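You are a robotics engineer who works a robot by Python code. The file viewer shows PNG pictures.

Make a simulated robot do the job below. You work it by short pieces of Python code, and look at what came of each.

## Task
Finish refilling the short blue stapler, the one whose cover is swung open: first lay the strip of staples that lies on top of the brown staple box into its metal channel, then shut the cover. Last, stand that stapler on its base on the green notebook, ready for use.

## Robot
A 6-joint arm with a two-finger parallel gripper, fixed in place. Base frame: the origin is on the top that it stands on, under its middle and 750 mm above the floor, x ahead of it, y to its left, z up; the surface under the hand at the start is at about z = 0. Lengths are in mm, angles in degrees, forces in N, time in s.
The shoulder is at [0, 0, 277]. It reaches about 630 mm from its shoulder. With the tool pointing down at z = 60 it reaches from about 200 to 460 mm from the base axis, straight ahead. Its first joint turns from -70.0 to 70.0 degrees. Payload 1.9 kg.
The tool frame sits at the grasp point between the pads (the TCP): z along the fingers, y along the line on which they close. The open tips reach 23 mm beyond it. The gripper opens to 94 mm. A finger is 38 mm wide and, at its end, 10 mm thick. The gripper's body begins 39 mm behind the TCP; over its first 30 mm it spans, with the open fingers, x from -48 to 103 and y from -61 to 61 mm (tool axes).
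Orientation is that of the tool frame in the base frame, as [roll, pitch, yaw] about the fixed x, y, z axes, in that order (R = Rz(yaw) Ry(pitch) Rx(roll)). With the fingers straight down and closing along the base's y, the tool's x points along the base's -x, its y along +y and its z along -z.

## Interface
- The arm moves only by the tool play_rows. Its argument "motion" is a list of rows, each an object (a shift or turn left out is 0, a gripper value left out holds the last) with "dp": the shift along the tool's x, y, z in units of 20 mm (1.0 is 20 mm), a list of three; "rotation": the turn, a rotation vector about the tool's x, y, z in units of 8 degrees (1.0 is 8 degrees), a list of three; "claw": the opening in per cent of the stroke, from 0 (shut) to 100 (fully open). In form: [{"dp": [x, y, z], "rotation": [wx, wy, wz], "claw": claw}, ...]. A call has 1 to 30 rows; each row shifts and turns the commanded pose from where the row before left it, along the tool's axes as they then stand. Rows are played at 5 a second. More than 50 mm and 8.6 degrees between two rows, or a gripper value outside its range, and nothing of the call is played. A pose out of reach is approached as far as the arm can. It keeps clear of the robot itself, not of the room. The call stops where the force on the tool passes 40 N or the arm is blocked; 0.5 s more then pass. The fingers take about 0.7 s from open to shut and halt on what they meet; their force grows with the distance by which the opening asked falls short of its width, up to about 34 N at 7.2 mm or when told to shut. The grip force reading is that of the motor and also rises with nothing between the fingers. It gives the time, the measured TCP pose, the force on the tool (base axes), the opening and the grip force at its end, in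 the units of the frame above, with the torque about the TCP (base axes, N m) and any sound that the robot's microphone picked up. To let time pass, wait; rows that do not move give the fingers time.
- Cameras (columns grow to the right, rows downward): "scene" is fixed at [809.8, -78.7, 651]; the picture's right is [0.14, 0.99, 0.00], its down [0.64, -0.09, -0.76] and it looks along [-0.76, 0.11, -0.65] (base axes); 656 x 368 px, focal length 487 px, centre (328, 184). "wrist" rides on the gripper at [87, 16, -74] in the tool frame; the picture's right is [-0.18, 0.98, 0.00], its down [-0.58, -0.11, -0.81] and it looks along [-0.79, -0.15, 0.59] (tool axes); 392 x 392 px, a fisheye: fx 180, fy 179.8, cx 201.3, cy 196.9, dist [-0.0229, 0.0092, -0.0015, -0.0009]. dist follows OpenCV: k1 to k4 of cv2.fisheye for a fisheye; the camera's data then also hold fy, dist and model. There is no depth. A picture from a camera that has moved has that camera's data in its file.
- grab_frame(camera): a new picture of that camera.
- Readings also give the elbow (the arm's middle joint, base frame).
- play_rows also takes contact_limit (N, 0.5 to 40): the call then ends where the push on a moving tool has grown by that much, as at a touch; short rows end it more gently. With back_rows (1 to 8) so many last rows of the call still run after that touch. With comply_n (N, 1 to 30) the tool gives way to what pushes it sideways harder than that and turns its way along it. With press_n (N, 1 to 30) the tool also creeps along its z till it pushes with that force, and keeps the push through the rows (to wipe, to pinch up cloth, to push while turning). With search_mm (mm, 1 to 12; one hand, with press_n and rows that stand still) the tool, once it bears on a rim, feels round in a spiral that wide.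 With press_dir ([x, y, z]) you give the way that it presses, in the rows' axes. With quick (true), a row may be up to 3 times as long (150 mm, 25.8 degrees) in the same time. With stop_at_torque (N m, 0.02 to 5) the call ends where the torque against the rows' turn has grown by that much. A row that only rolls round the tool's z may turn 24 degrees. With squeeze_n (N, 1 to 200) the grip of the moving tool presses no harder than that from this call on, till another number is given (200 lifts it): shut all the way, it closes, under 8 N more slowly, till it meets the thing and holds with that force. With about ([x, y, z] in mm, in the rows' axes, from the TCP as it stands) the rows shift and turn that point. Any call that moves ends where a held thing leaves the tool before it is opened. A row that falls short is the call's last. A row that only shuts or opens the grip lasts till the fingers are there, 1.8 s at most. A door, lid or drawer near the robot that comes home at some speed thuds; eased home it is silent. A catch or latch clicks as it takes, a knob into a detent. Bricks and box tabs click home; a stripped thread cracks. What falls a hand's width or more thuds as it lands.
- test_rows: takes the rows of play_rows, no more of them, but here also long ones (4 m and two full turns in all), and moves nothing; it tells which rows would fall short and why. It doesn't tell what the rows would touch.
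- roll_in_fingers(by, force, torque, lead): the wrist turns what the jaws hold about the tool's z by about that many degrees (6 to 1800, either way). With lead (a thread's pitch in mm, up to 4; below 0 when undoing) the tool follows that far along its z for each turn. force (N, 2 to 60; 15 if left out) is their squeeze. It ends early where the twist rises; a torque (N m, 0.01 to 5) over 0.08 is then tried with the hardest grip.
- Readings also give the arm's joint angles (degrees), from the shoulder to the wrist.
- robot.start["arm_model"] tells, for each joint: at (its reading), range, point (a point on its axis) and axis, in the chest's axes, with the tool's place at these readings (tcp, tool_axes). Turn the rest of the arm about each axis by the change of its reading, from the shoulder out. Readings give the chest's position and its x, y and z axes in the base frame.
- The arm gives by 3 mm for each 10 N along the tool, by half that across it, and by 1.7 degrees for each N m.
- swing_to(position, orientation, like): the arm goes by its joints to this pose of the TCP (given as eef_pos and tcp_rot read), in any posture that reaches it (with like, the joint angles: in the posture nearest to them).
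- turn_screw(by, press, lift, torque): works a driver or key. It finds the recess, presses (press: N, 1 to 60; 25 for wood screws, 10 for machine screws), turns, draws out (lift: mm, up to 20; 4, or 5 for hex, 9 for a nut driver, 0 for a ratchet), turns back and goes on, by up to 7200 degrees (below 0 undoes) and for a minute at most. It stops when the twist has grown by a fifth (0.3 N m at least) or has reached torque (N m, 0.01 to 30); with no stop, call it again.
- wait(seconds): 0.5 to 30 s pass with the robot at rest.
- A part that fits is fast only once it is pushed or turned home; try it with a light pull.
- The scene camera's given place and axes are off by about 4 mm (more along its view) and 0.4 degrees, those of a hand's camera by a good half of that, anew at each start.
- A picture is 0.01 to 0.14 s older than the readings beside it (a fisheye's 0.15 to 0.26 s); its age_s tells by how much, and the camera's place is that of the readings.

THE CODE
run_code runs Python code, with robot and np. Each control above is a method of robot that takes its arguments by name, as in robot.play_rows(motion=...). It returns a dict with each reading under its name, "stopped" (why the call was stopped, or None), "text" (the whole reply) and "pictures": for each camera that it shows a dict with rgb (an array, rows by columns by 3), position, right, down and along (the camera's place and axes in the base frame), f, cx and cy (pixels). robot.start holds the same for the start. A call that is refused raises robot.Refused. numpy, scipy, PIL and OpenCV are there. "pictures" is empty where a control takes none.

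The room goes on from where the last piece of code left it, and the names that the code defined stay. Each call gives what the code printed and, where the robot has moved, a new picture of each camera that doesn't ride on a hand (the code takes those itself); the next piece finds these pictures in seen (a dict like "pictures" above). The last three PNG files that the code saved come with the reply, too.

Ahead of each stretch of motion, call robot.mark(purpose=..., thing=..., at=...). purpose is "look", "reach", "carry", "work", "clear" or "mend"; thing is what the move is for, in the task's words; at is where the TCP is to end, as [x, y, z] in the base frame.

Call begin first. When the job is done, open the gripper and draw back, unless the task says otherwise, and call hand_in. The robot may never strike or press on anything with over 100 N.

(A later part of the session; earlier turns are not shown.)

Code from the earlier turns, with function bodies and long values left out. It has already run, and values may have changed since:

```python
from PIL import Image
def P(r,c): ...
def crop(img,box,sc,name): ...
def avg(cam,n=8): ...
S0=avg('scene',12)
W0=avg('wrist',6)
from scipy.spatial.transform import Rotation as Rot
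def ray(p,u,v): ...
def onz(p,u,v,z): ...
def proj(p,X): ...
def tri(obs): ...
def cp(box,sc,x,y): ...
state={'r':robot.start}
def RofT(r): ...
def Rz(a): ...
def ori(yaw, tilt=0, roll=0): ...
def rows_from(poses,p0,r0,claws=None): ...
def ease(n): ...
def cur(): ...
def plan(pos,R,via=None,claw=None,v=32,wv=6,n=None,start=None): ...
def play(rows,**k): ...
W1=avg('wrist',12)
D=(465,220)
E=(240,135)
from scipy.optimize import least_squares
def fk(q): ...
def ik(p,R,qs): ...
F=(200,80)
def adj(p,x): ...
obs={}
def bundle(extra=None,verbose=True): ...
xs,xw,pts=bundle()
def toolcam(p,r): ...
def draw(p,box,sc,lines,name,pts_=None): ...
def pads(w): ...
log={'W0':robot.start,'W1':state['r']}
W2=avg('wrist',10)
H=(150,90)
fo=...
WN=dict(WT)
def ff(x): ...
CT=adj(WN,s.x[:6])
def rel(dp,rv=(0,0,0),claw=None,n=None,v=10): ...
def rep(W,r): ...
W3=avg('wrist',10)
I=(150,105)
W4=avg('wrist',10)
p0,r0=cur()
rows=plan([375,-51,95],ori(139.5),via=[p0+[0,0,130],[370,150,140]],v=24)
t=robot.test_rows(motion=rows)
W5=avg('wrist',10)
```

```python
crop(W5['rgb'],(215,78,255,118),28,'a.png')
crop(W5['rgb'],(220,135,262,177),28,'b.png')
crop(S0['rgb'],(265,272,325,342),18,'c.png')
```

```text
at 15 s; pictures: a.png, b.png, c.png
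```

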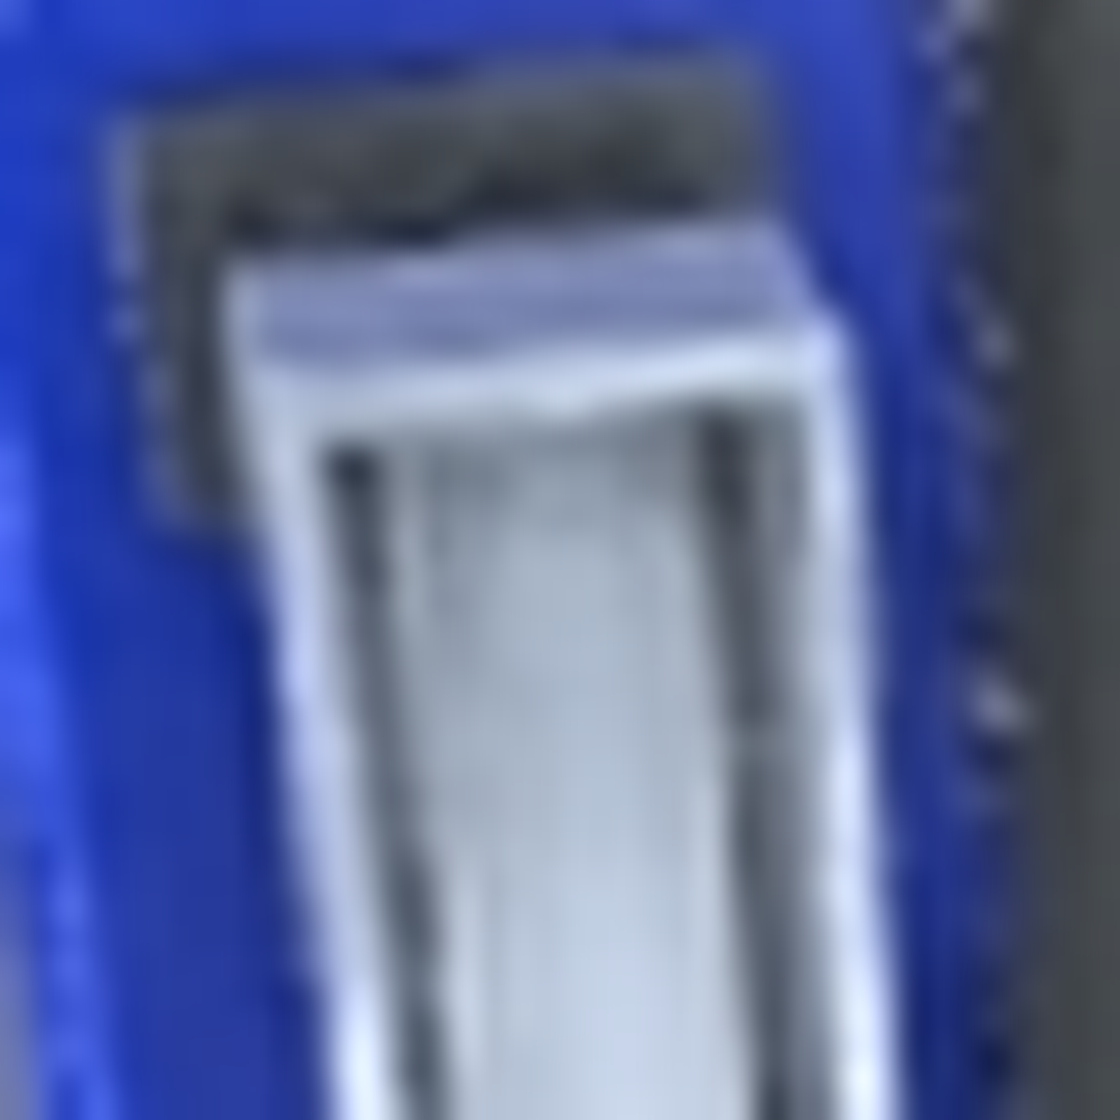

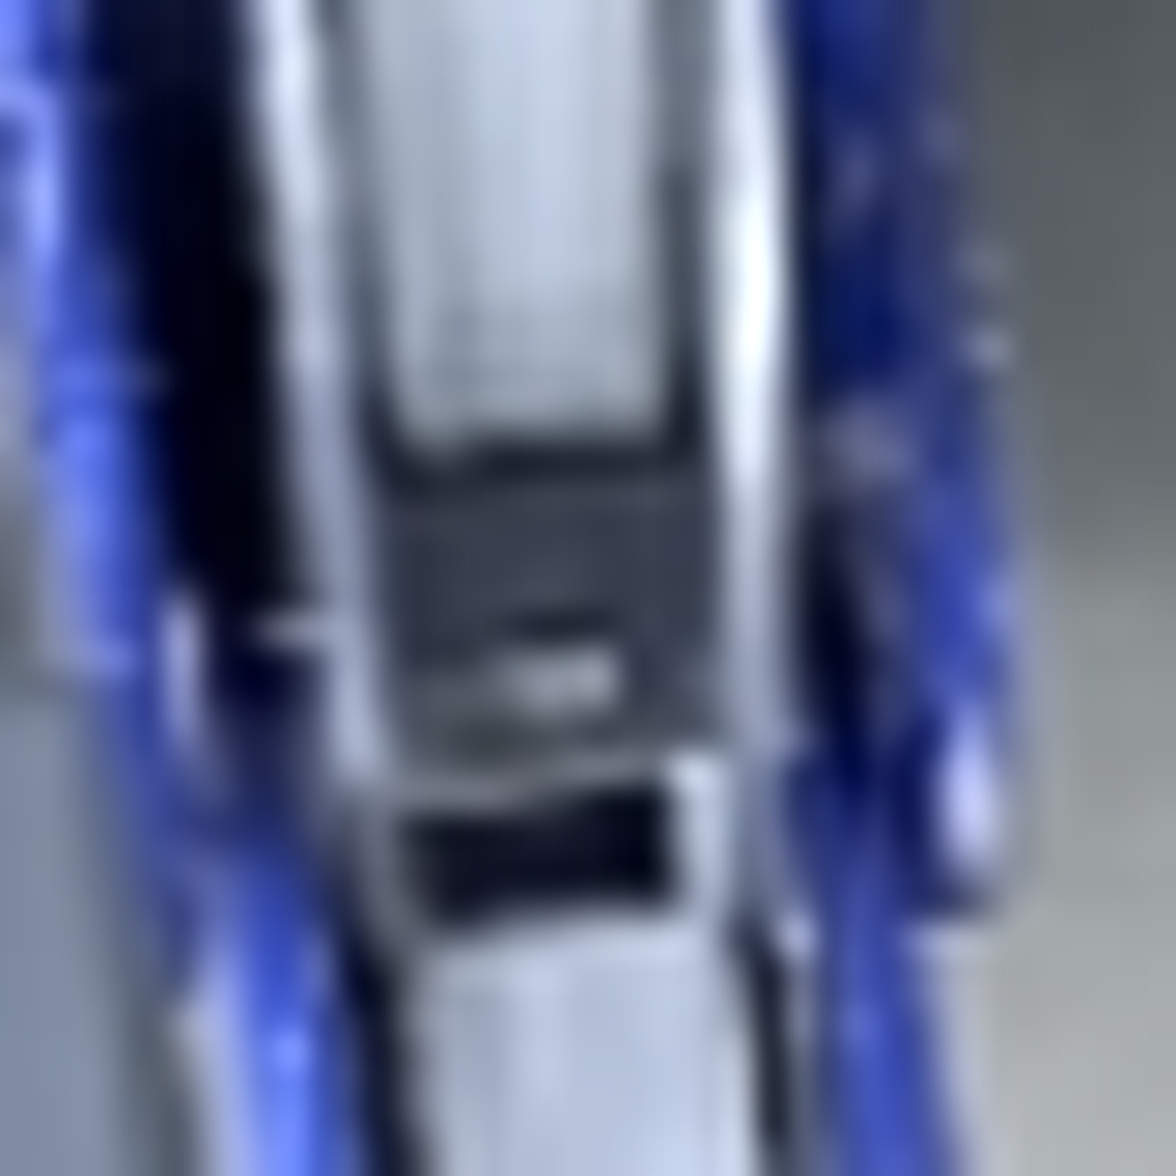

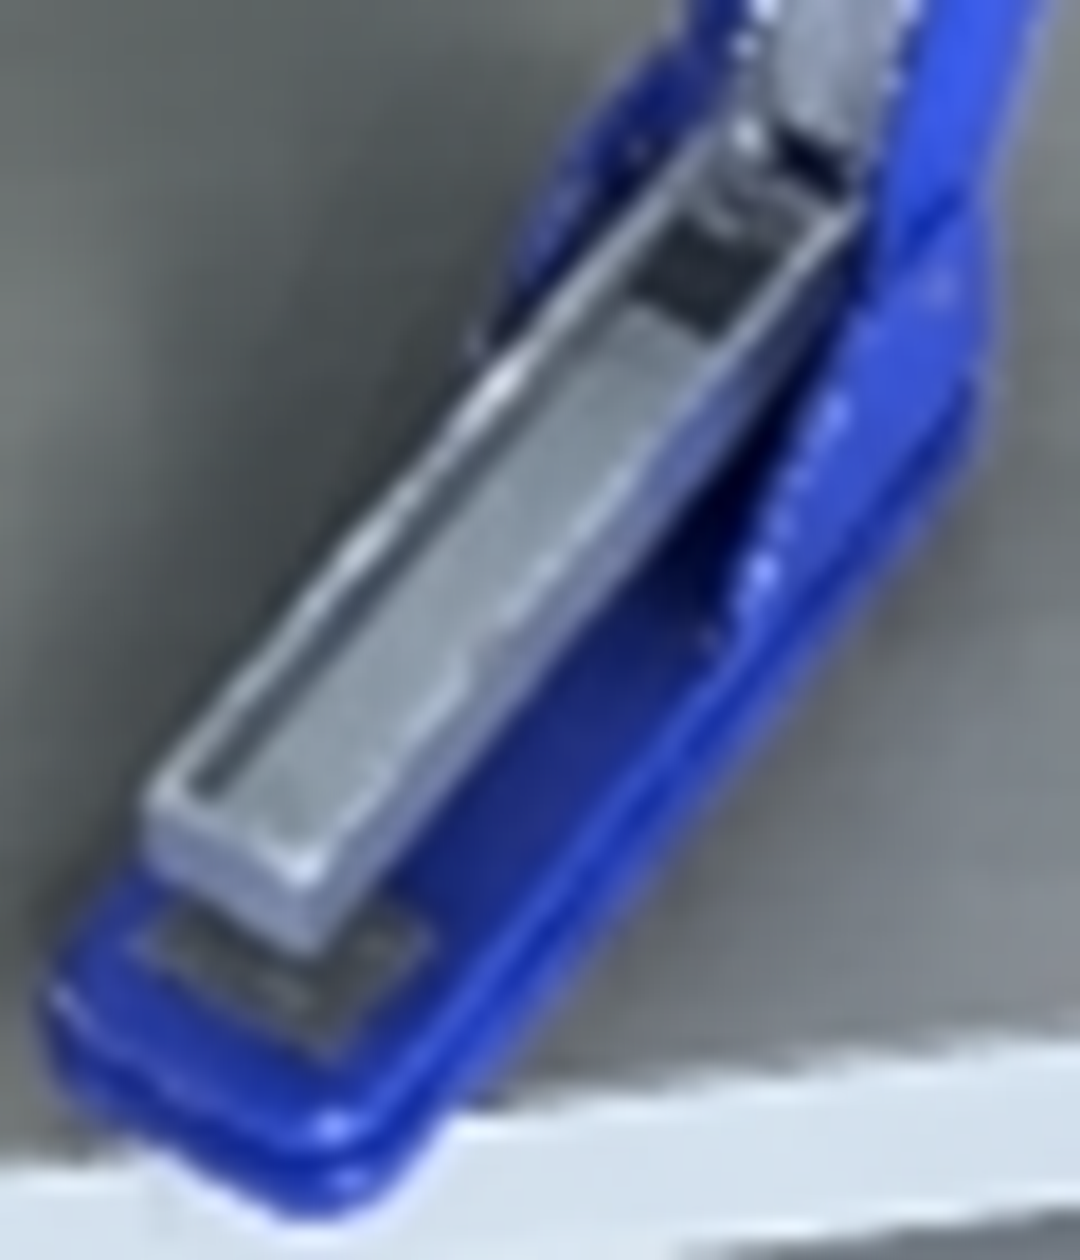

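```python
J=(215,78);K=(220,135);L_=(265,272);M_=(260,70)
Wd={'W0':W0,'W1':W1,'W2':W2,'W3':W3,'W4':W4,'W5':W5}
def toolpose(k):
    r=log[k];W=Wd[k]
    Mw=np.array([W['right'],W['down'],W['along']]).T;Mt=np.array([WN['right'],WN['down'],WN['along']]).T
    Rc=Rot.from_matrix(Mw@Mt.T);R=Rot.concatenate([Rc,RofT(r)]).mean()
    p=(np.array(r['eef_pos'])+fk(r['joint angles'])[0]+np.array(W['position'])-R.apply(WN['position']))/3
    return p,R
def place(C_,p,R,rgb=None):
    q=dict(C_);q['position']=p+R.apply(C_['position'])
    for k in('right','down','along'):q[k]=R.apply(C_[k])
    if rgb is not None:q['rgb']=rgb
    return q
obs['ch front R']=[('S',*cp(L_,18,308,888)),('W0',*cp(F,14,283,812)),('W5',*cp(J,28,262,380))]
obs['ch front L']=[('S',*cp(L_,18,140,803)),('W0',*cp(F,14,196,768)),('W5',*cp(J,28,845,320))]
obs['ch bot R']=[('S',*cp(L_,18,318,958)),('W5',*cp(J,28,222,265))]
obs['ch bot L']=[('S',*cp(L_,18,145,868)),('W5',*cp(J,28,785,222))]
del obs['push L'],obs['push R']
obs['rail end L']=[('S',*cp(L_,18,625,297)),('W0',*cp(F,14,474,430)),('W5',*cp(K,28,668,425))]
obs['rail end R']=[('S',*cp(L_,18,712,347)),('W0',*cp(F,14,522,465)),('W5',*cp(K,28,400,450))]
obs['anvil R']=[('S',*cp(L_,18,328,1068)),('W5',*cp(J,28,108,115))]
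obs['anvil L']=[('S',*cp(L_,18,125,945)),('W5',*cp(J,28,775,50))]
obs['anvil R2']=[('S',*cp(L_,18,435,938)),('W5',*cp(J,28,160,530))]
for n,xy in {'box near right top':(252,598),'box near left top':(893,145),'tab far right':(618,1112),'tab far left':(1085,812),'band near':(88,603),'band far':(388,955),'tuck near':(78,725),'tuck far':(332,1012),'print L':(838,665),'print R':(588,828),'slot L':(915,876),'slot R':(722,995)}.items():
    obs[n]=obs[n][:2]+[('W2',*cp(M_,10,*xy))]
obs['strip a']=[('W2',*cp(H,11,372,278)),('W3',*cp(I,12,382,355)),('S',*cp(D,24,430,675)),('W1',*cp(E,24,315,585))]
obs['strip b']=[('W2',*cp(H,11,543,247)),('W3',*cp(I,12,603,313)),('S',*cp(D,24,240,612)),('W1',*cp(E,24,275,485))]
obs['strip c']=[('W2',*cp(H,11,503,780)),('W3',*cp(I,12,578,950)),('S',*cp(D,24,590,245))]
obs['nb3']=obs['nb3'][:2]+[('W5',1048/3-.5,364/3-.5)]
zknown={'desk corner':(0,1.0),'strip a':(6,.5),'strip b':(6,.5),'strip c':(6,.5)}
fo+= [((19,-1,23.8),cp(I,12,266,481)),((19,1,23.8),cp(I,12,718,410)),((-19,-1,23.8),cp(I,12,442,885))]
def bundle2(show=()):
    views=sorted({c for o in obs.values() for c,_,_ in o if c!='S'});tp={k:toolpose(k) for k in views};names=list(obs)
    def unpack(x):
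        ct=adj(WN,x[6:12]);cc={'S':adj(S0,x[:6])};poses={}
        for i,k in enumerate(views):
            d=x[14+6*i:20+6*i];poses[k]=(tp[k][0]+d[:3],Rot.from_rotvec(np.radians(d[3:]))*tp[k][1]);cc[k]=place(ct,*poses[k],Wd[k]['rgb'])
        return ct,cc,poses,x[14+6*len(views):].reshape(-1,3)
    x0=np.r_[xs,3.7,1,-.4,0,0,0,1,0,np.zeros(6*len(views))];cc=unpack(x0)[1]
    X0=np.array([tri([(cc[c],u,v) for c,u,v in obs[n]])[0] for n in names])
    def f(x):
        ct,cc,poses,X=unpack(x);r=[]
        for n,Y in zip(names,X):
            for c,u,v in obs[n]: r+=list((proj(cc[c],Y)[0]-[u,v])/0.45)
            if n in zknown: r.append((Y[2]-zknown[n][0])/zknown[n][1])
        for (a,s_,w),uv in fo: r+=list((proj(ct,[a*(1+x[13]/19),s_*(w+x[12])/2,23])[0]-uv)/.5)
        r+=list(x[:6]/[3,3,5,.35,.35,.35])+list(x[6:12]/[2.5,2.5,2.5,.22,.22,.22])+[x[12]/1.5,x[13]/.7]
        r+=list((x[14:14+6*len(views)].reshape(-1,6)/[.5,.5,.5,.1,.1,.1]).ravel())
        return np.array(r)
    s=least_squares(f,np.r_[x0,X0.ravel()],loss='soft_l1',max_nfev=25)
    ct,cc,poses,X=unpack(s.x);print(np.round(s.x[:14],2).tolist(),np.sqrt(np.mean(s.fun**2)))
    pts=dict(zip(names,X))
    for n in names:
        if any(n.startswith(z) for z in show): print(n,pts[n],[np.round(proj(cc[c],pts[n])[0]-[u,v],1).tolist() for c,u,v in obs[n]])
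    return ct,cc,poses,pts
CT2,cc,poses,pts=bundle2(('ch','rail','anv','cov','strip','nb'))
print(CT2['position'],{k:(v[0],np.round(v[1].as_euler('xyz',degrees=True),2).tolist()) for k,v in poses.items()})
a=(pts['ch front R']+pts['ch front L'])/2;b=(pts['rail end L']+pts['rail end R'])/2;d=a-b;print(a,b,np.degrees(np.arctan2(d[1],d[0])),np.linalg.norm(d))
```

```text
[-3.07, -1.11, -4.98, -0.0, -0.15, 0.11, 4.02, 1.25, -1.61, -0.17, -0.07, -0.0, 1.58, -0.68] 0.7484785218388279
ch front R [385.1 -94.2  32.9] [[-0.5, -0.1], [0.2, -0.2], [-0.1, -0.0]]
ch front L [ 374.9 -106.7   33.3] [[-0.0, -0.3], [-0.3, -0.1], [-0.2, -0.1]]
cov in L [275.2 -29.6 103.2] [[0.8, 0.1], [-0.9, -2.1], [-0.1, 0.7]]
cov in R [294.4  -7.4 102.9] [[-0.3, -0.1], [0.1, 0.0], [0.2, 0.0]]
cov out L [260.6 -18.2  95.2] [[0.1, 0.3], [0.4, 0.1], [-0.5, -0.2]]
cov out R [281.1   5.1  94.7] [[-0.2, 0.1], [0.6, 0.4], [-0.1, -0.3]]
nb3 [ 251.8 -180.    10.6] [[-0.1, 1.0], [-0.7, 0.1], [-0.3, 1.5]]
nb4 [ 198.9 -319.2   11.9] [[-0.2, -0.1], [0.3, -0.0]]
ch bot R [384.5 -93.7  21.2] [[-0.3, 0.2], [-0.0, 0.2]]
ch bot L [ 374.  -106.7   22.2] [[0.2, -0.1], [0.1, -0.2]]
rail end L [326.8 -61.5  29.8] [[0.1, 0.1], [-0.3, 0.0], [0.0, 0.1]]
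rail end R [333.3 -54.6  30. ] [[0.1, 0.1], [0.2, 0.1], [0.2, -0.1]]
anvil R [387.5 -93.4  10.1] [[0.0, -0.0], [0.0, -0.0]]
anvil L [ 374.6 -109.6   12.2] [[-0.0, 0.0], [-0.0, 0.0]]
anvil R2 [376.5 -83.4  10.6] [[0.0, -0.0], [0.0, -0.0]]
strip a [264.8 269.9   5.8] [[0.1, -0.1], [-0.1, -0.0], [-1.0, -0.3], [1.1, 0.6]]
strip b [257.4 260.2   6.1] [[-0.2, -0.1], [0.1, -0.0], [0.3, -0.2], [-0.0, -0.2]]
strip c [225.8 301.3   6.1] [[0.5, -0.1], [-0.1, 0.0], [0.7, 0.2]]
[ 87.2  20.2 -74.5] {'W0': (array([ 254.8, -112. ,  266. ]), [179.97, -0.04, -180.0]), 'W1': (array([203.8, 158.1, 138.1]), [-179.69, 0.07, -149.91]), 'W2': (array([242. , 280.2,  59.2]), [179.89, -0.14, -38.18]), 'W3': (array([241.9, 282.9,  28. ]), [179.96, 0.02, -39.38]), 'W5': (array([375.6, -49.8,  94.1]), [-179.89, 0.06, -40.32])}
[ 380.  -100.4   33.1] [330.1 -58.   29.9] -40.36796501114411 65.53671078281465
at 15 s; pictures: none, as the robot has not moved
```

```python
from scipy.ndimage import map_coordinates
def chframe(o,head,slope):
    h=np.radians(head);s=np.radians(slope)
    ex=np.array([np.cos(h)*np.cos(s),np.sin(h)*np.cos(s),np.sin(s)]);ey=np.array([np.sin(h),-np.cos(h),0]);return np.array(o,float),ex,ey,np.cross(ey,ex)
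def rect(cam,fr,xr=(-85,15),yr=(-18,18),res=10,dz=0):
    o,ex,ey,ez=fr;xs_=np.arange(xr[1],xr[0],-1/res);ys=np.arange(yr[0],yr[1],1/res)
    X=o+xs_[:,None,None]*ex+ys[None,:,None]*ey+dz*ez;uv=proj(cam,X.reshape(-1,3))
    im=np.stack([map_coordinates(cam['rgb'][...,c].astype(float),[uv[:,1],uv[:,0]],order=3,mode='nearest') for c in range(3)],1).reshape(len(xs_),len(ys),3)
    return np.clip(im,0,255).astype(np.uint8),xs_,ys
def grid(im,xs_,ys,yl=(-8,0,8),xl=(0,-65.5)):
    im=im.copy()
    for y in yl: im[::4,np.argmin(abs(ys-y))]=(255,0,0)
    for x in xl: im[np.argmin(abs(xs_-x)),::4]=(255,0,0)
    return im
fr=chframe(a,-40.4,1.5);print(fr)
Image.fromarray(np.hstack([grid(*rect(cc[k],fr)) for k in('W5','S','W0')])).save('a.png')
for k in('W5','S','W0'):
    im,X_,Y_=rect(cc[k],fr);g=im[...,0].astype(float);print(k)
    for x0 in(-8,-20,-32,-44,-56,-68):
        pr=g[abs(X_-x0)<5].mean(0);o=[]
        for sgn in(-1,1):
            m=(Y_*sgn>5.3)&(Y_*sgn<10);o.append(Y_[m][np.argmax(pr[m])])
        print(x0,np.round(o,1),round(np.mean(o),2),round(o[1]-o[0],1))
```

```text
(array([ 380. , -100.4,   33.1]), array([ 0.8, -0.6,  0. ]), array([-0.6, -0.8,  0. ]), array([-0.,  0.,  1.]))
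W5
-8 [-7.6  7.5] -0.05 15.1
-20 [-7.5  7.4] -0.05 14.9
-32 [-7.5  7.6] 0.05 15.1
-44 [-7.6  7.5] -0.05 15.1
-56 [-7.7  7.8] 0.05 15.5
-68 [-7.5  7.5] 0.0 15.0
S
-8 [-7.5  7.2] -0.15 14.7
-20 [-7.   7.3] 0.15 14.3
-32 [-6.4  7.6] 0.6 14.0
-44 [-6.8  7.7] 0.45 14.5
-56 [-6.2  7.9] 0.85 14.1
-68 [-6.8  8. ] 0.6 14.8
W0
-8 [-8.9  7.1] -0.9 16.0
-20 [-9.2  6.1] -1.55 15.3
-32 [-8.5  5.3] -1.6 13.8
-44 [-8.4  6.2] -1.1 14.6
-56 [-8.2  6. ] -1.1 14.2
-68 [-8.   6.4] -0.8 14.4
at 15 s; pictures: a.png
```

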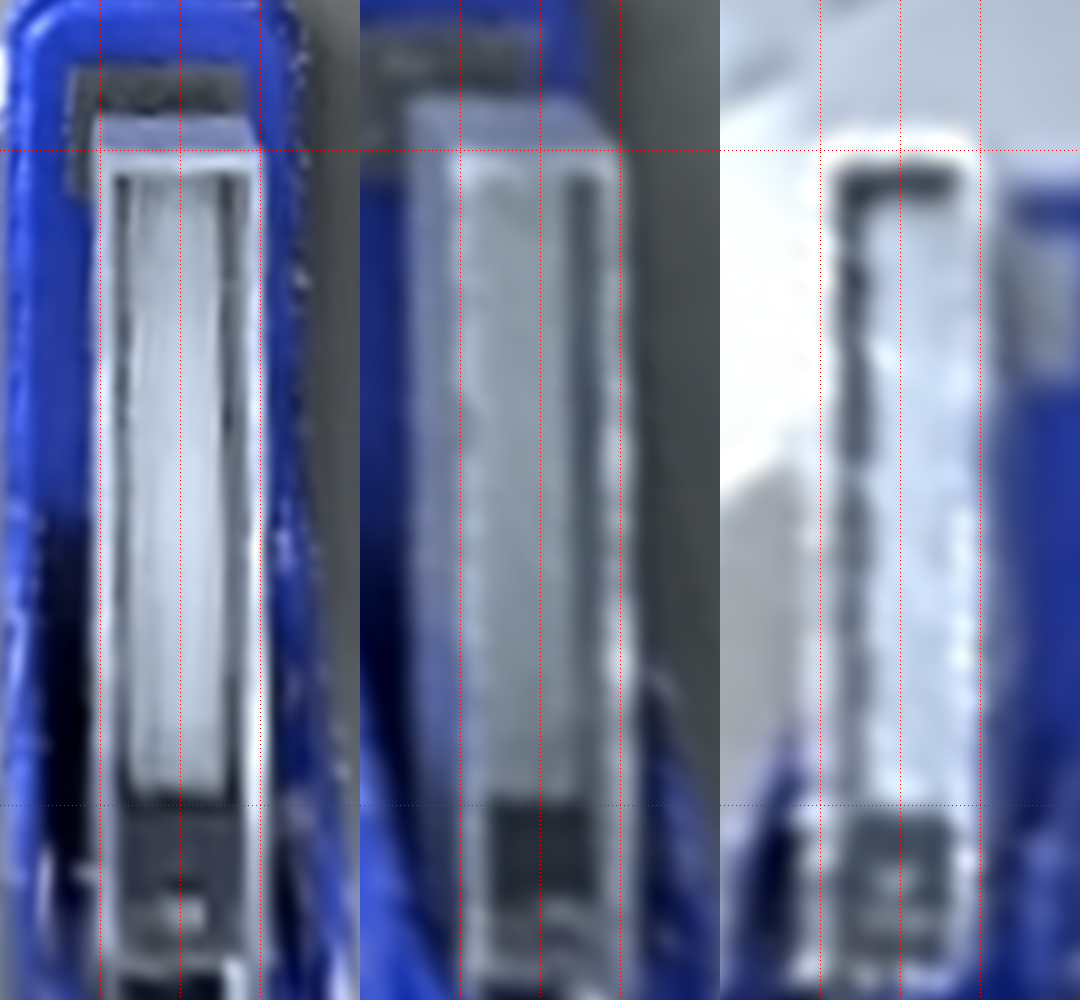

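```python
def relto(pcur,Rcur,pos,R,via=None,**k): return plan(pos,R,via=via,start=(pcur,Rcur),**k)
fr=chframe(a,-40.4,0.4)
tgt=fr[0]-33*fr[1];tgt[2]=63.6;print(tgt)
rows=relto(*poses['W5'],tgt,ori(139.6),via=[tgt+[0,0,22]],n=8)
t=robot.test_rows(motion=rows);print(t['text']);assert 'every row' in t['text']
robot.mark(purpose='carry',thing='strip of staples',at=tgt.round(1).tolist())
play(rows)
def snap(k):
    Wd[k]=avg('wrist',10);log[k]=state['r'];rep(Wd[k],log[k]);return Wd[k]
W6=snap('W6');S6=avg('scene',6)
crop(W6['rgb'],(155,85,235,195),12,'a.png')
crop(S6['rgb'],(245,265,335,345),12,'b.png')
```

```text
[354.8 -79.1  63.6]
every row is in reach
clock: 16.8
eef_pos: [355.5, -79.8, 64.5]
tcp_rot: [-179.8, 0.0, -40.3]
force: [0.0, 0.7, -0.2]
torque: [-0.01, 0.01, 0.0]
gripper_width: 12.6
grip_force: 6.9
joint angles: [12.6, 59.4, 0.0, 87.7, -9.7, 38.3, -162.2]
elbow: [226.2, -52.4, 388.0]
joints allow a turn about the tool's z of: [330.0, -10.0]
chest position: [-0.5, -0.1, 277.0]
chest axes: [[1.0, 0.0, 0.0], [0.0, 1.0, 0.0], [0.0, 0.0, 1.0]]
fk [355.6 -79.2  63.5] eef [355.5, -79.8, 64.5] cam->tcp [354.2 -79.6  65. ]
at 17 s; pictures: scene, a.png, b.png
```

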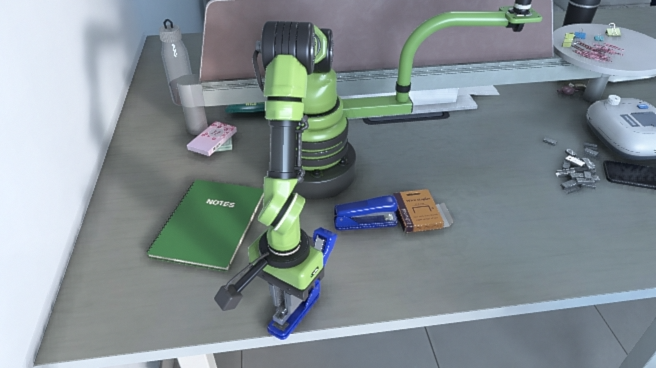

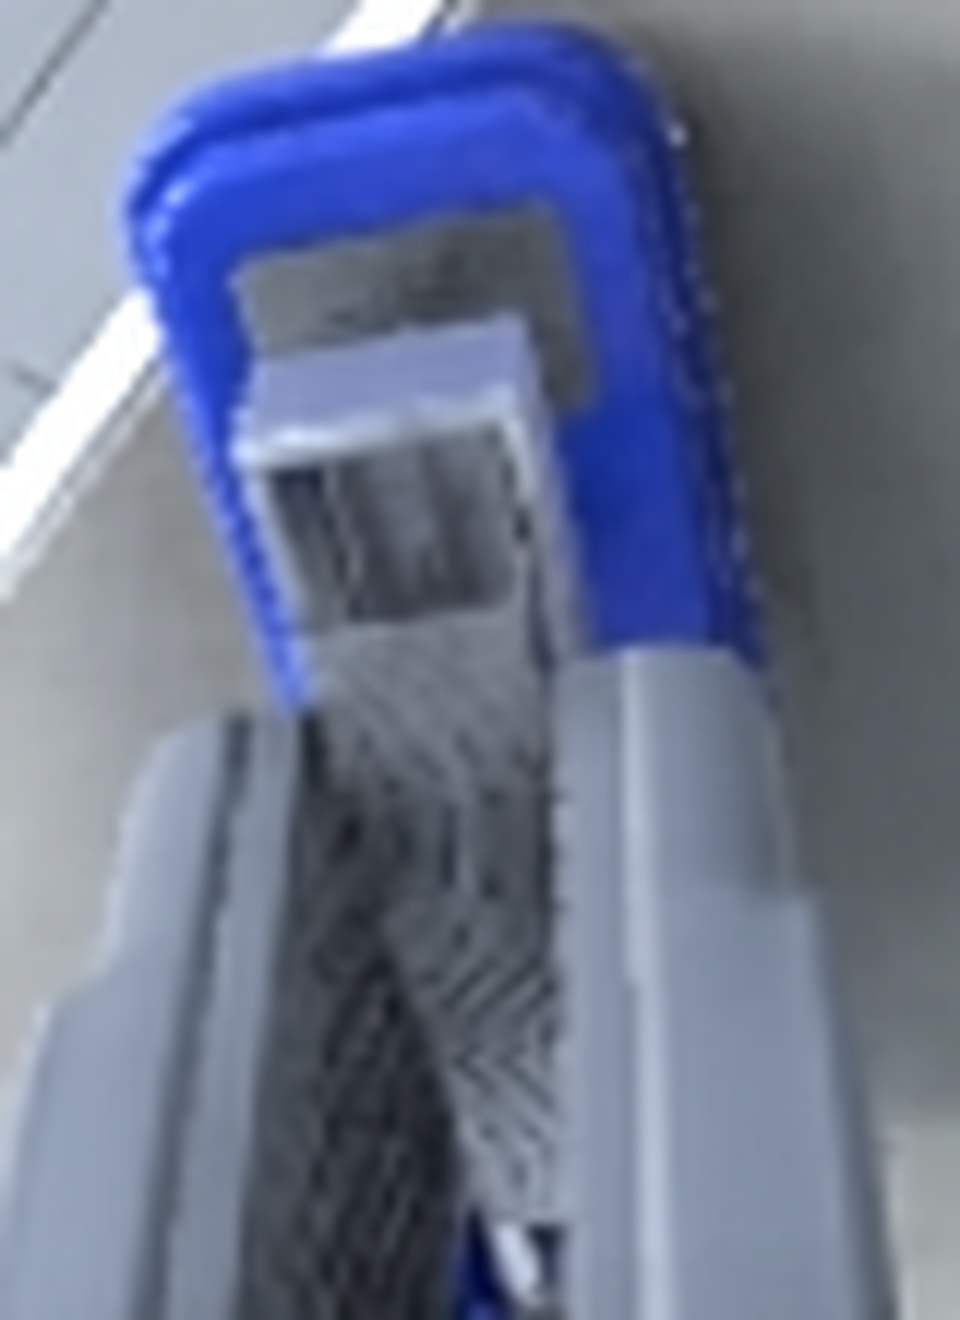

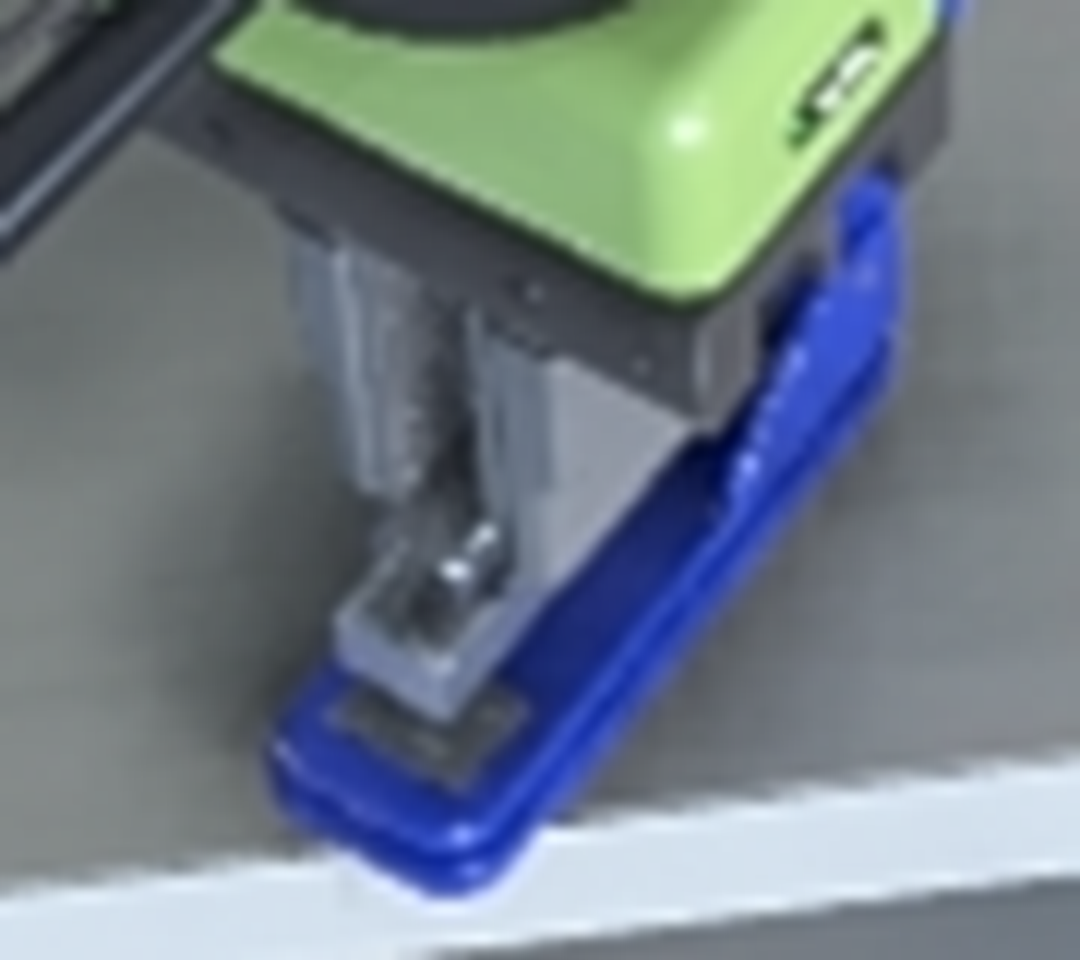

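```python
N_=(155,85)
for zt in (30,31.2,32.4):
    Q=np.array([onz(CT2,*cp(N_,12,x,y),zt) for x,y in [(262,470),(503,424),(236,448),(520,395),(508,1235),(530,1285)]]);print(zt,np.round(Q[:,:2],2).tolist())
for zt in(19.6,):
    Q=np.array([onz(CT2,*cp(I,12,x,y),zt) for x,y in [(358,400),(590,360),(548,992)]]);print('strip W4',np.round(Q[:,:2],2).tolist())
    Q=np.array([onz(CT2,*cp((165,70),10,x,y),zt) for x,y in [(150,686),(349,651),(301,1170)]]);print('strip W5',np.round(Q[:,:2],2).tolist())
def tfr(z): return (np.array([0,0,z]),np.array([1.,0,0]),np.array([0,1.,0]),np.array([0,0,-1.]))
def tview(W,z,yl,xl=(25,-25),xr=(-50,45)): return grid(*rect(dict(CT2,rgb=W['rgb']),tfr(z),xr=xr,yr=(-16,16),res=12),yl=yl,xl=xl)
Image.fromarray(np.hstack([tview(W4,19.6,(-6.4,6.4)),tview(W5,19.6,(-6.4,6.4)),tview(W6,31.2,(-7.55,0,7.55),xl=(33,))])).save('a.png')
im,X_,Y_=rect(dict(CT2,rgb=W6['rgb']),tfr(31.2),xr=(-50,45),yr=(-16,16))
for x0,hw in((28,2),(24,2),(20,1.5),(-42,2)):
    pr=im[...,0][abs(X_-x0)<hw].mean(0);print(x0,[(round(y,1),int(v)) for y,v in zip(Y_[::5],pr[::5]) if 4.4<abs(y)<10.1])
```

```text
30 [[30.04, -7.53], [30.15, 6.06], [31.78, -8.54], [31.79, 7.33], [-38.59, -7.92], [-45.06, -7.5]]
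31.2 [[29.38, -7.85], [29.49, 5.9], [31.14, -8.87], [31.15, 7.18], [-40.03, -8.24], [-46.58, -7.82]]
32.4 [[28.73, -8.17], [28.84, 5.74], [30.5, -9.2], [30.52, 7.03], [-41.48, -8.56], [-48.1, -8.13]]
strip W4 [[25.03, -5.79], [25.07, 6.67], [-25.48, -6.41]]
strip W5 [[24.8, -5.75], [24.91, 7.1], [-24.54, -6.69]]
28 [(np.float64(-10.0), 62), (np.float64(-9.5), 81), (np.float64(-9.0), 132), (np.float64(-8.5), 153), (np.float64(-8.0), 133), (np.float64(-7.5), 97), (np.float64(-7.0), 75), (np.float64(-6.5), 73), (np.float64(-6.0), 75), (np.float64(-5.5), 70), (np.float64(-5.0), 71), (np.float64(-4.5), 93), (np.float64(4.5), 113), (np.float64(5.0), 108), (np.float64(5.5), 108), (np.float64(6.0), 141), (np.float64(6.5), 166), (np.float64(7.0), 145), (np.float64(7.5), 117), (np.float64(8.0), 100), (np.float64(8.5), 69), (np.float64(9.0), 43), (np.float64(9.5), 35), (np.float64(10.0), 33)]
24 [(np.float64(-10.0), 61), (np.float64(-9.5), 84), (np.float64(-9.0), 126), (np.float64(-8.5), 142), (np.float64(-8.0), 124), (np.float64(-7.5), 94), (np.float64(-7.0), 74), (np.float64(-6.5), 73), (np.float64(-6.0), 77), (np.float64(-5.5), 67), (np.float64(-5.0), 60), (np.float64(-4.5), 80), (np.float64(4.5), 106), (np.float64(5.0), 98), (np.float64(5.5), 84), (np.float64(6.0), 108), (np.float64(6.5), 131), (np.float64(7.0), 125), (np.float64(7.5), 110), (np.float64(8.0), 90), (np.float64(8.5), 58), (np.float64(9.0), 31), (np.float64(9.5), 21), (np.float64(10.0), 21)]
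20 [(np.float64(-10.0), 75), (np.float64(-9.5), 95), (np.float64(-9.0), 122), (np.float64(-8.5), 129), (np.float64(-8.0), 120), (np.float64(-7.5), 104), (np.float64(-7.0), 93), (np.float64(-6.5), 91), (np.float64(-6.0), 90), (np.float64(-5.5), 75), (np.float64(-5.0), 69), (np.float64(-4.5), 76), (np.float64(4.5), 108), (np.float64(5.0), 116), (np.float64(5.5), 97), (np.float64(6.0), 96), (np.float64(6.5), 113), (np.float64(7.0), 112), (np.float64(7.5), 99), (np.float64(8.0), 81), (np.float64(8.5), 57), (np.float64(9.0), 35), (np.float64(9.5), 27), (np.float64(10.0), 29)]
-42 [(np.float64(-10.0), 58), (np.float64(-9.5), 110), (np.float64(-9.0), 157), (np.float64(-8.5), 186), (np.float64(-8.0), 191), (np.float64(-7.5), 174), (np.float64(-7.0), 140), (np.float64(-6.5), 92), (np.float64(-6.0), 51), (np.float64(-5.5), 39), (np.float64(-5.0), 55), (np.float64(-4.5), 82), (np.float64(4.5), 151), (np.float64(5.0), 142), (np.float64(5.5), 138), (np.float64(6.0), 136), (np.float64(6.5), 135), (np.float64(7.0), 134), (np.float64(7.5), 133), (np.float64(8.0), 132), (np.float64(8.5), 131), (np.float64(9.0), 131), (np.float64(9.5), 131), (np.float64(10.0), 131)]
at 17 s; pictures: a.png
```

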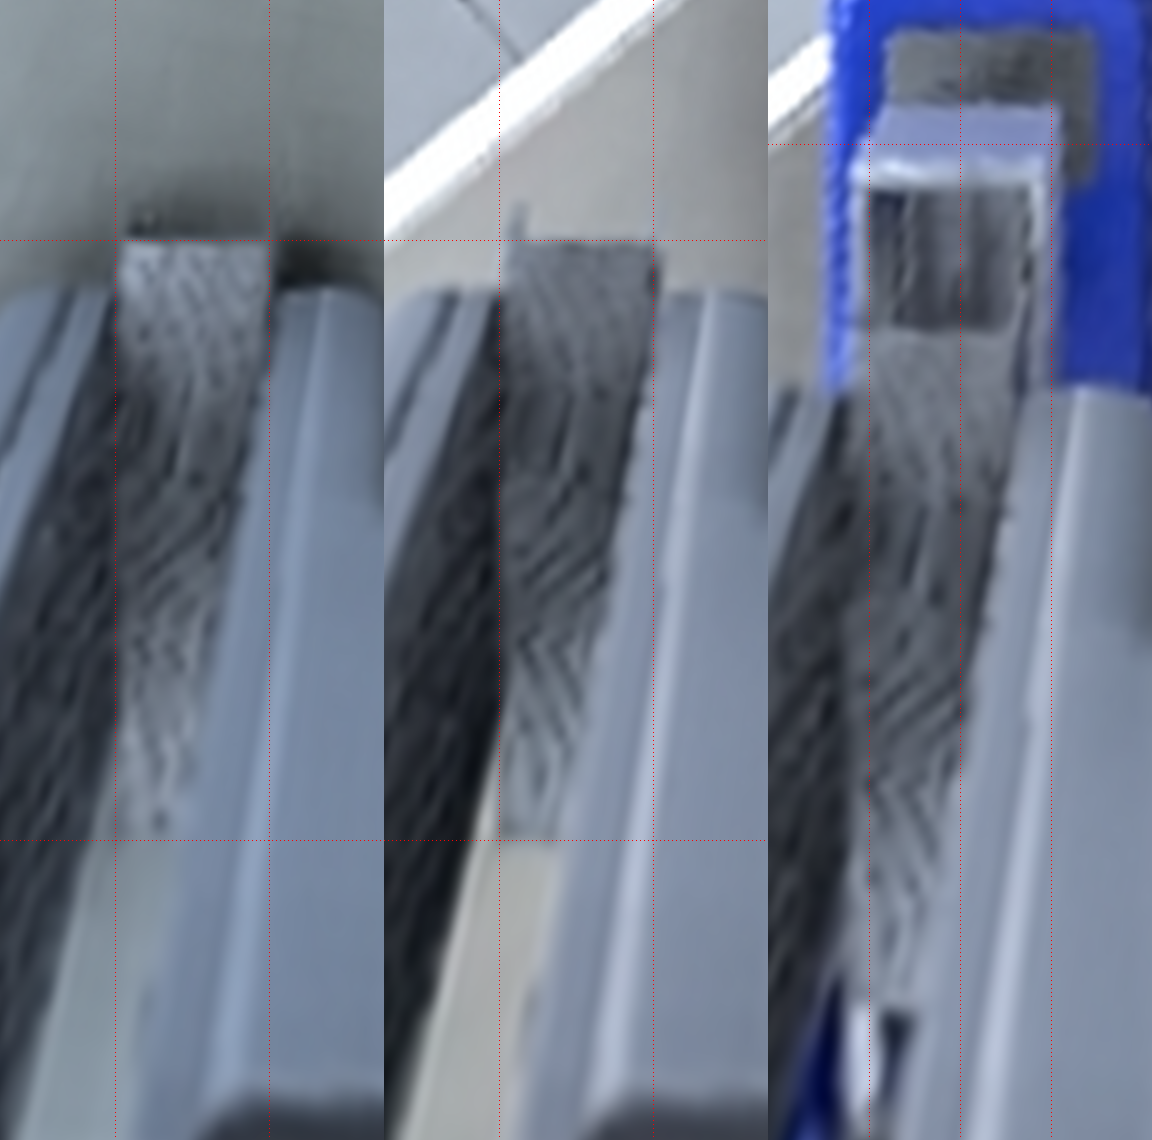

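```python
robot.mark(purpose='carry',thing='strip of staples',at=[355.7,-78.5,60.3])
play([{'dp':[0,-0.7/20,1.5/20],'rotation':[0,0,-0.2/8]},{'dp':[0,-0.45/20,1.5/20],'rotation':[0,0,-0.2/8]},{'dp':[0,0,0.8/20]},{'dp':[0,0,0]},{'dp':[0,0,0]}])
W7=snap('W7')
def rims(W,z,xsel=((28,1.5),(25,1.5),(-38,2))):
    im,X_,Y_=rect(dict(CT2,rgb=W['rgb']),tfr(z),xr=(-50,45),yr=(-16,16))
    for x0,hw in xsel:
        pr=im[...,0][abs(X_-x0)<hw].mean(0);o=[]
        for sgn in(-1,1):
            m=(Y_*sgn>5.8)&(Y_*sgn<10);o.append(Y_[m][np.argmax(pr[m])])
        print(x0,np.round(o,1),round(np.mean(o),2),round(o[1]-o[0],1))
rims(W7,27.4)
Image.fromarray(np.hstack([tview(W7,19.6,(-6.4,6.4)),tview(W7,27.4,(-7.55,0,7.55),xl=(31.2,))])).save('a.png')
crop(W7['rgb'],(155,85,235,195),12,'b.png')
```

```text
clock: 17.9
eef_pos: [356.7, -78.7, 62.1]
tcp_rot: [-179.8, 0.0, -40.3]
force: [0.5, -1.0, -0.9]
mean force: [0.07, -0.46, 0.12]
torque: [0.02, -0.02, 0.01]
gripper_width: 12.6
grip_force: 6.6
joint angles: [12.4, 60.0, 0.0, 87.3, -9.6, 37.9, -161.9]
elbow: [229.6, -48.7, 386.2]
joints allow a turn about the tool's z of: [330.0, -10.0]
chest position: [-0.5, -0.1, 277.0]
chest axes: [[1.0, 0.0, 0.0], [0.0, 1.0, 0.0], [0.0, 0.0, 1.0]]
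fk [356.8 -78.2  60.6] eef [356.7, -78.7, 62.1] cam->tcp [355.2 -78.4  60.8]
28 [-6.6  8.3] 0.85 14.9
25 [-6.7  8.1] 0.7 14.8
-38 [-6.6  5.9] -0.35 12.5
at 18 s; pictures: scene, a.png, b.png
```

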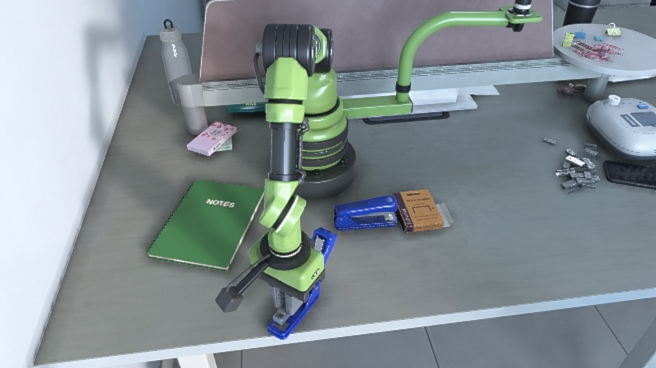

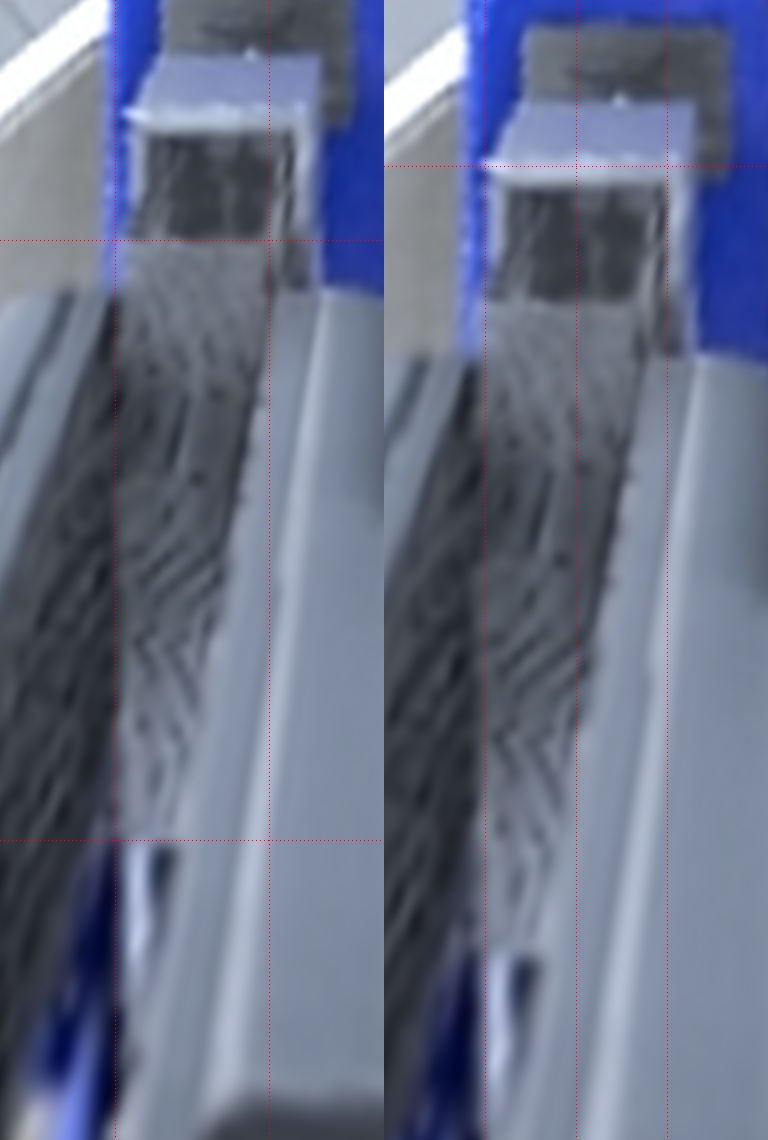

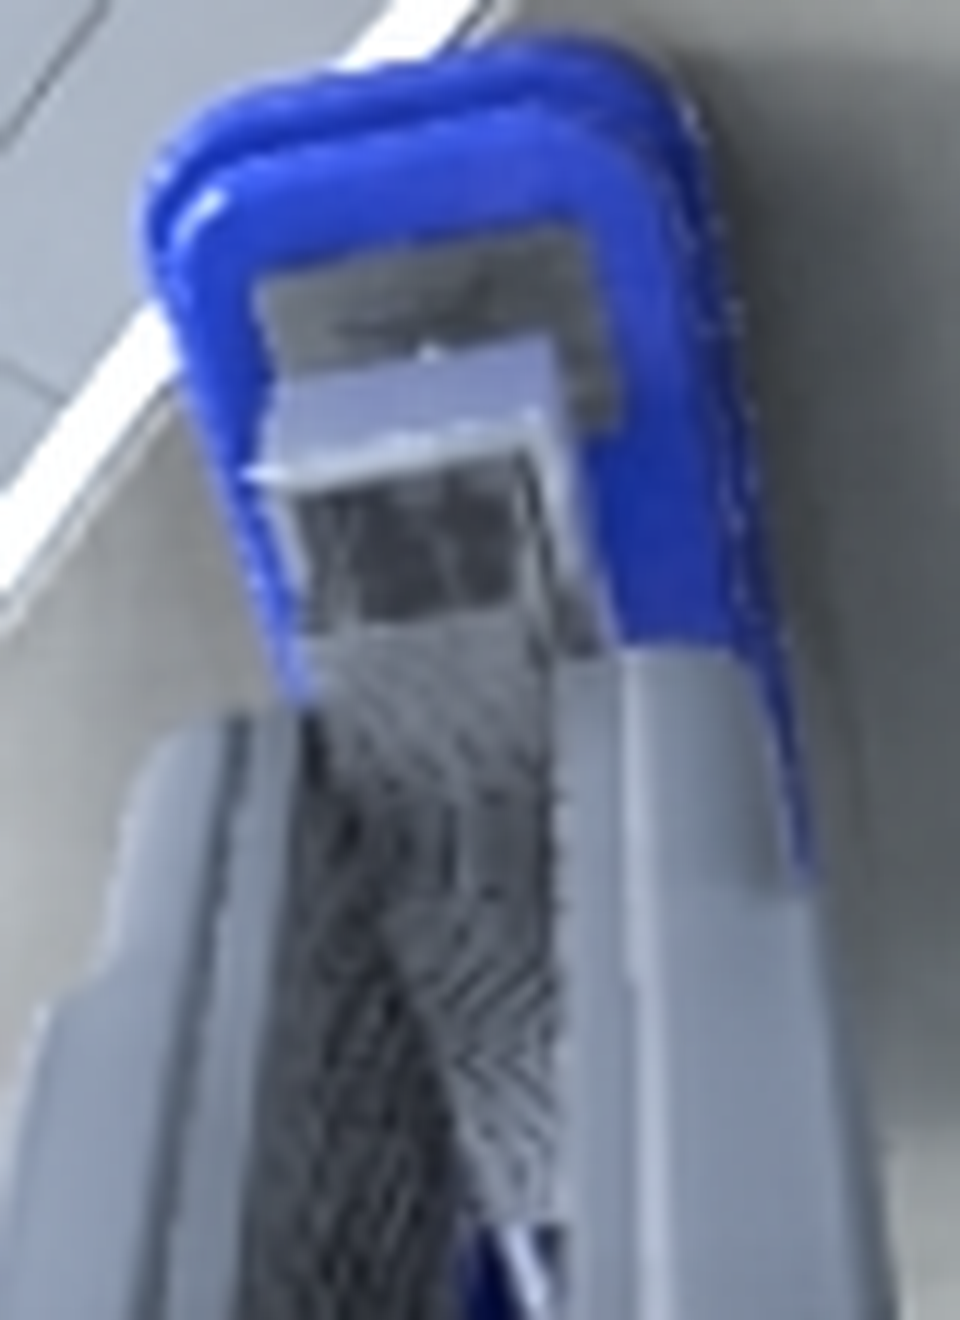

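```python
robot.mark(purpose='carry',thing='strip of staples',at=[356,-78.7,56.5])
play([{'dp':[0,0.3/20,0.9/20]}]+[{'dp':[0,0,0.9/20]}]*4+[{'dp':[0,0,0]}]*3,contact_limit=2.0)
W8=snap('W8');S8=avg('scene',6)
rims(W8,23.5,xsel=((28.5,1),(27,1),(-35,2)))
Image.fromarray(np.hstack([tview(W8,19.6,(-6.4,6.4)),tview(W8,23.5,(-7.55,0,7.55),xl=(31.2,))])).save('a.png')
crop(W8['rgb'],(155,85,235,195),12,'b.png')
crop(S8['rgb'],(260,285,320,345),16,'c.png')
```

```text
clock: 19.5
eef_pos: [356.4, -79.1, 59.5]
tcp_rot: [-179.8, 0.0, -40.3]
force: [-0.2, 0.4, -0.1]
torque: [-0.05, -0.04, 0.01]
gripper_width: 12.6
grip_force: 6.3
joint angles: [12.4, 60.2, 0.0, 87.2, -9.6, 37.8, -161.9]
elbow: [229.9, -49.1, 382.9]
joints allow a turn about the tool's z of: [330.0, -10.0]
chest position: [-0.5, -0.1, 277.0]
chest axes: [[1.0, 0.0, 0.0], [0.0, 1.0, 0.0], [0.0, 0.0, 1.0]]
stopped in row 5: the force on the tool changed by as much as was asked; the commanded pose now lies on the row's line, as far along as the tool got
fk [356.9 -78.3  59.6] eef [356.4, -79.1, 59.5] cam->tcp [353.6 -77.1  60.1]
28.5 [-6.   8.4] 1.2 14.4
27 [-6.1  8.8] 1.35 14.9
-35 [-5.9  5.9] -0.0 11.8
at 19 s; pictures: scene, a.png, b.png, c.png
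```

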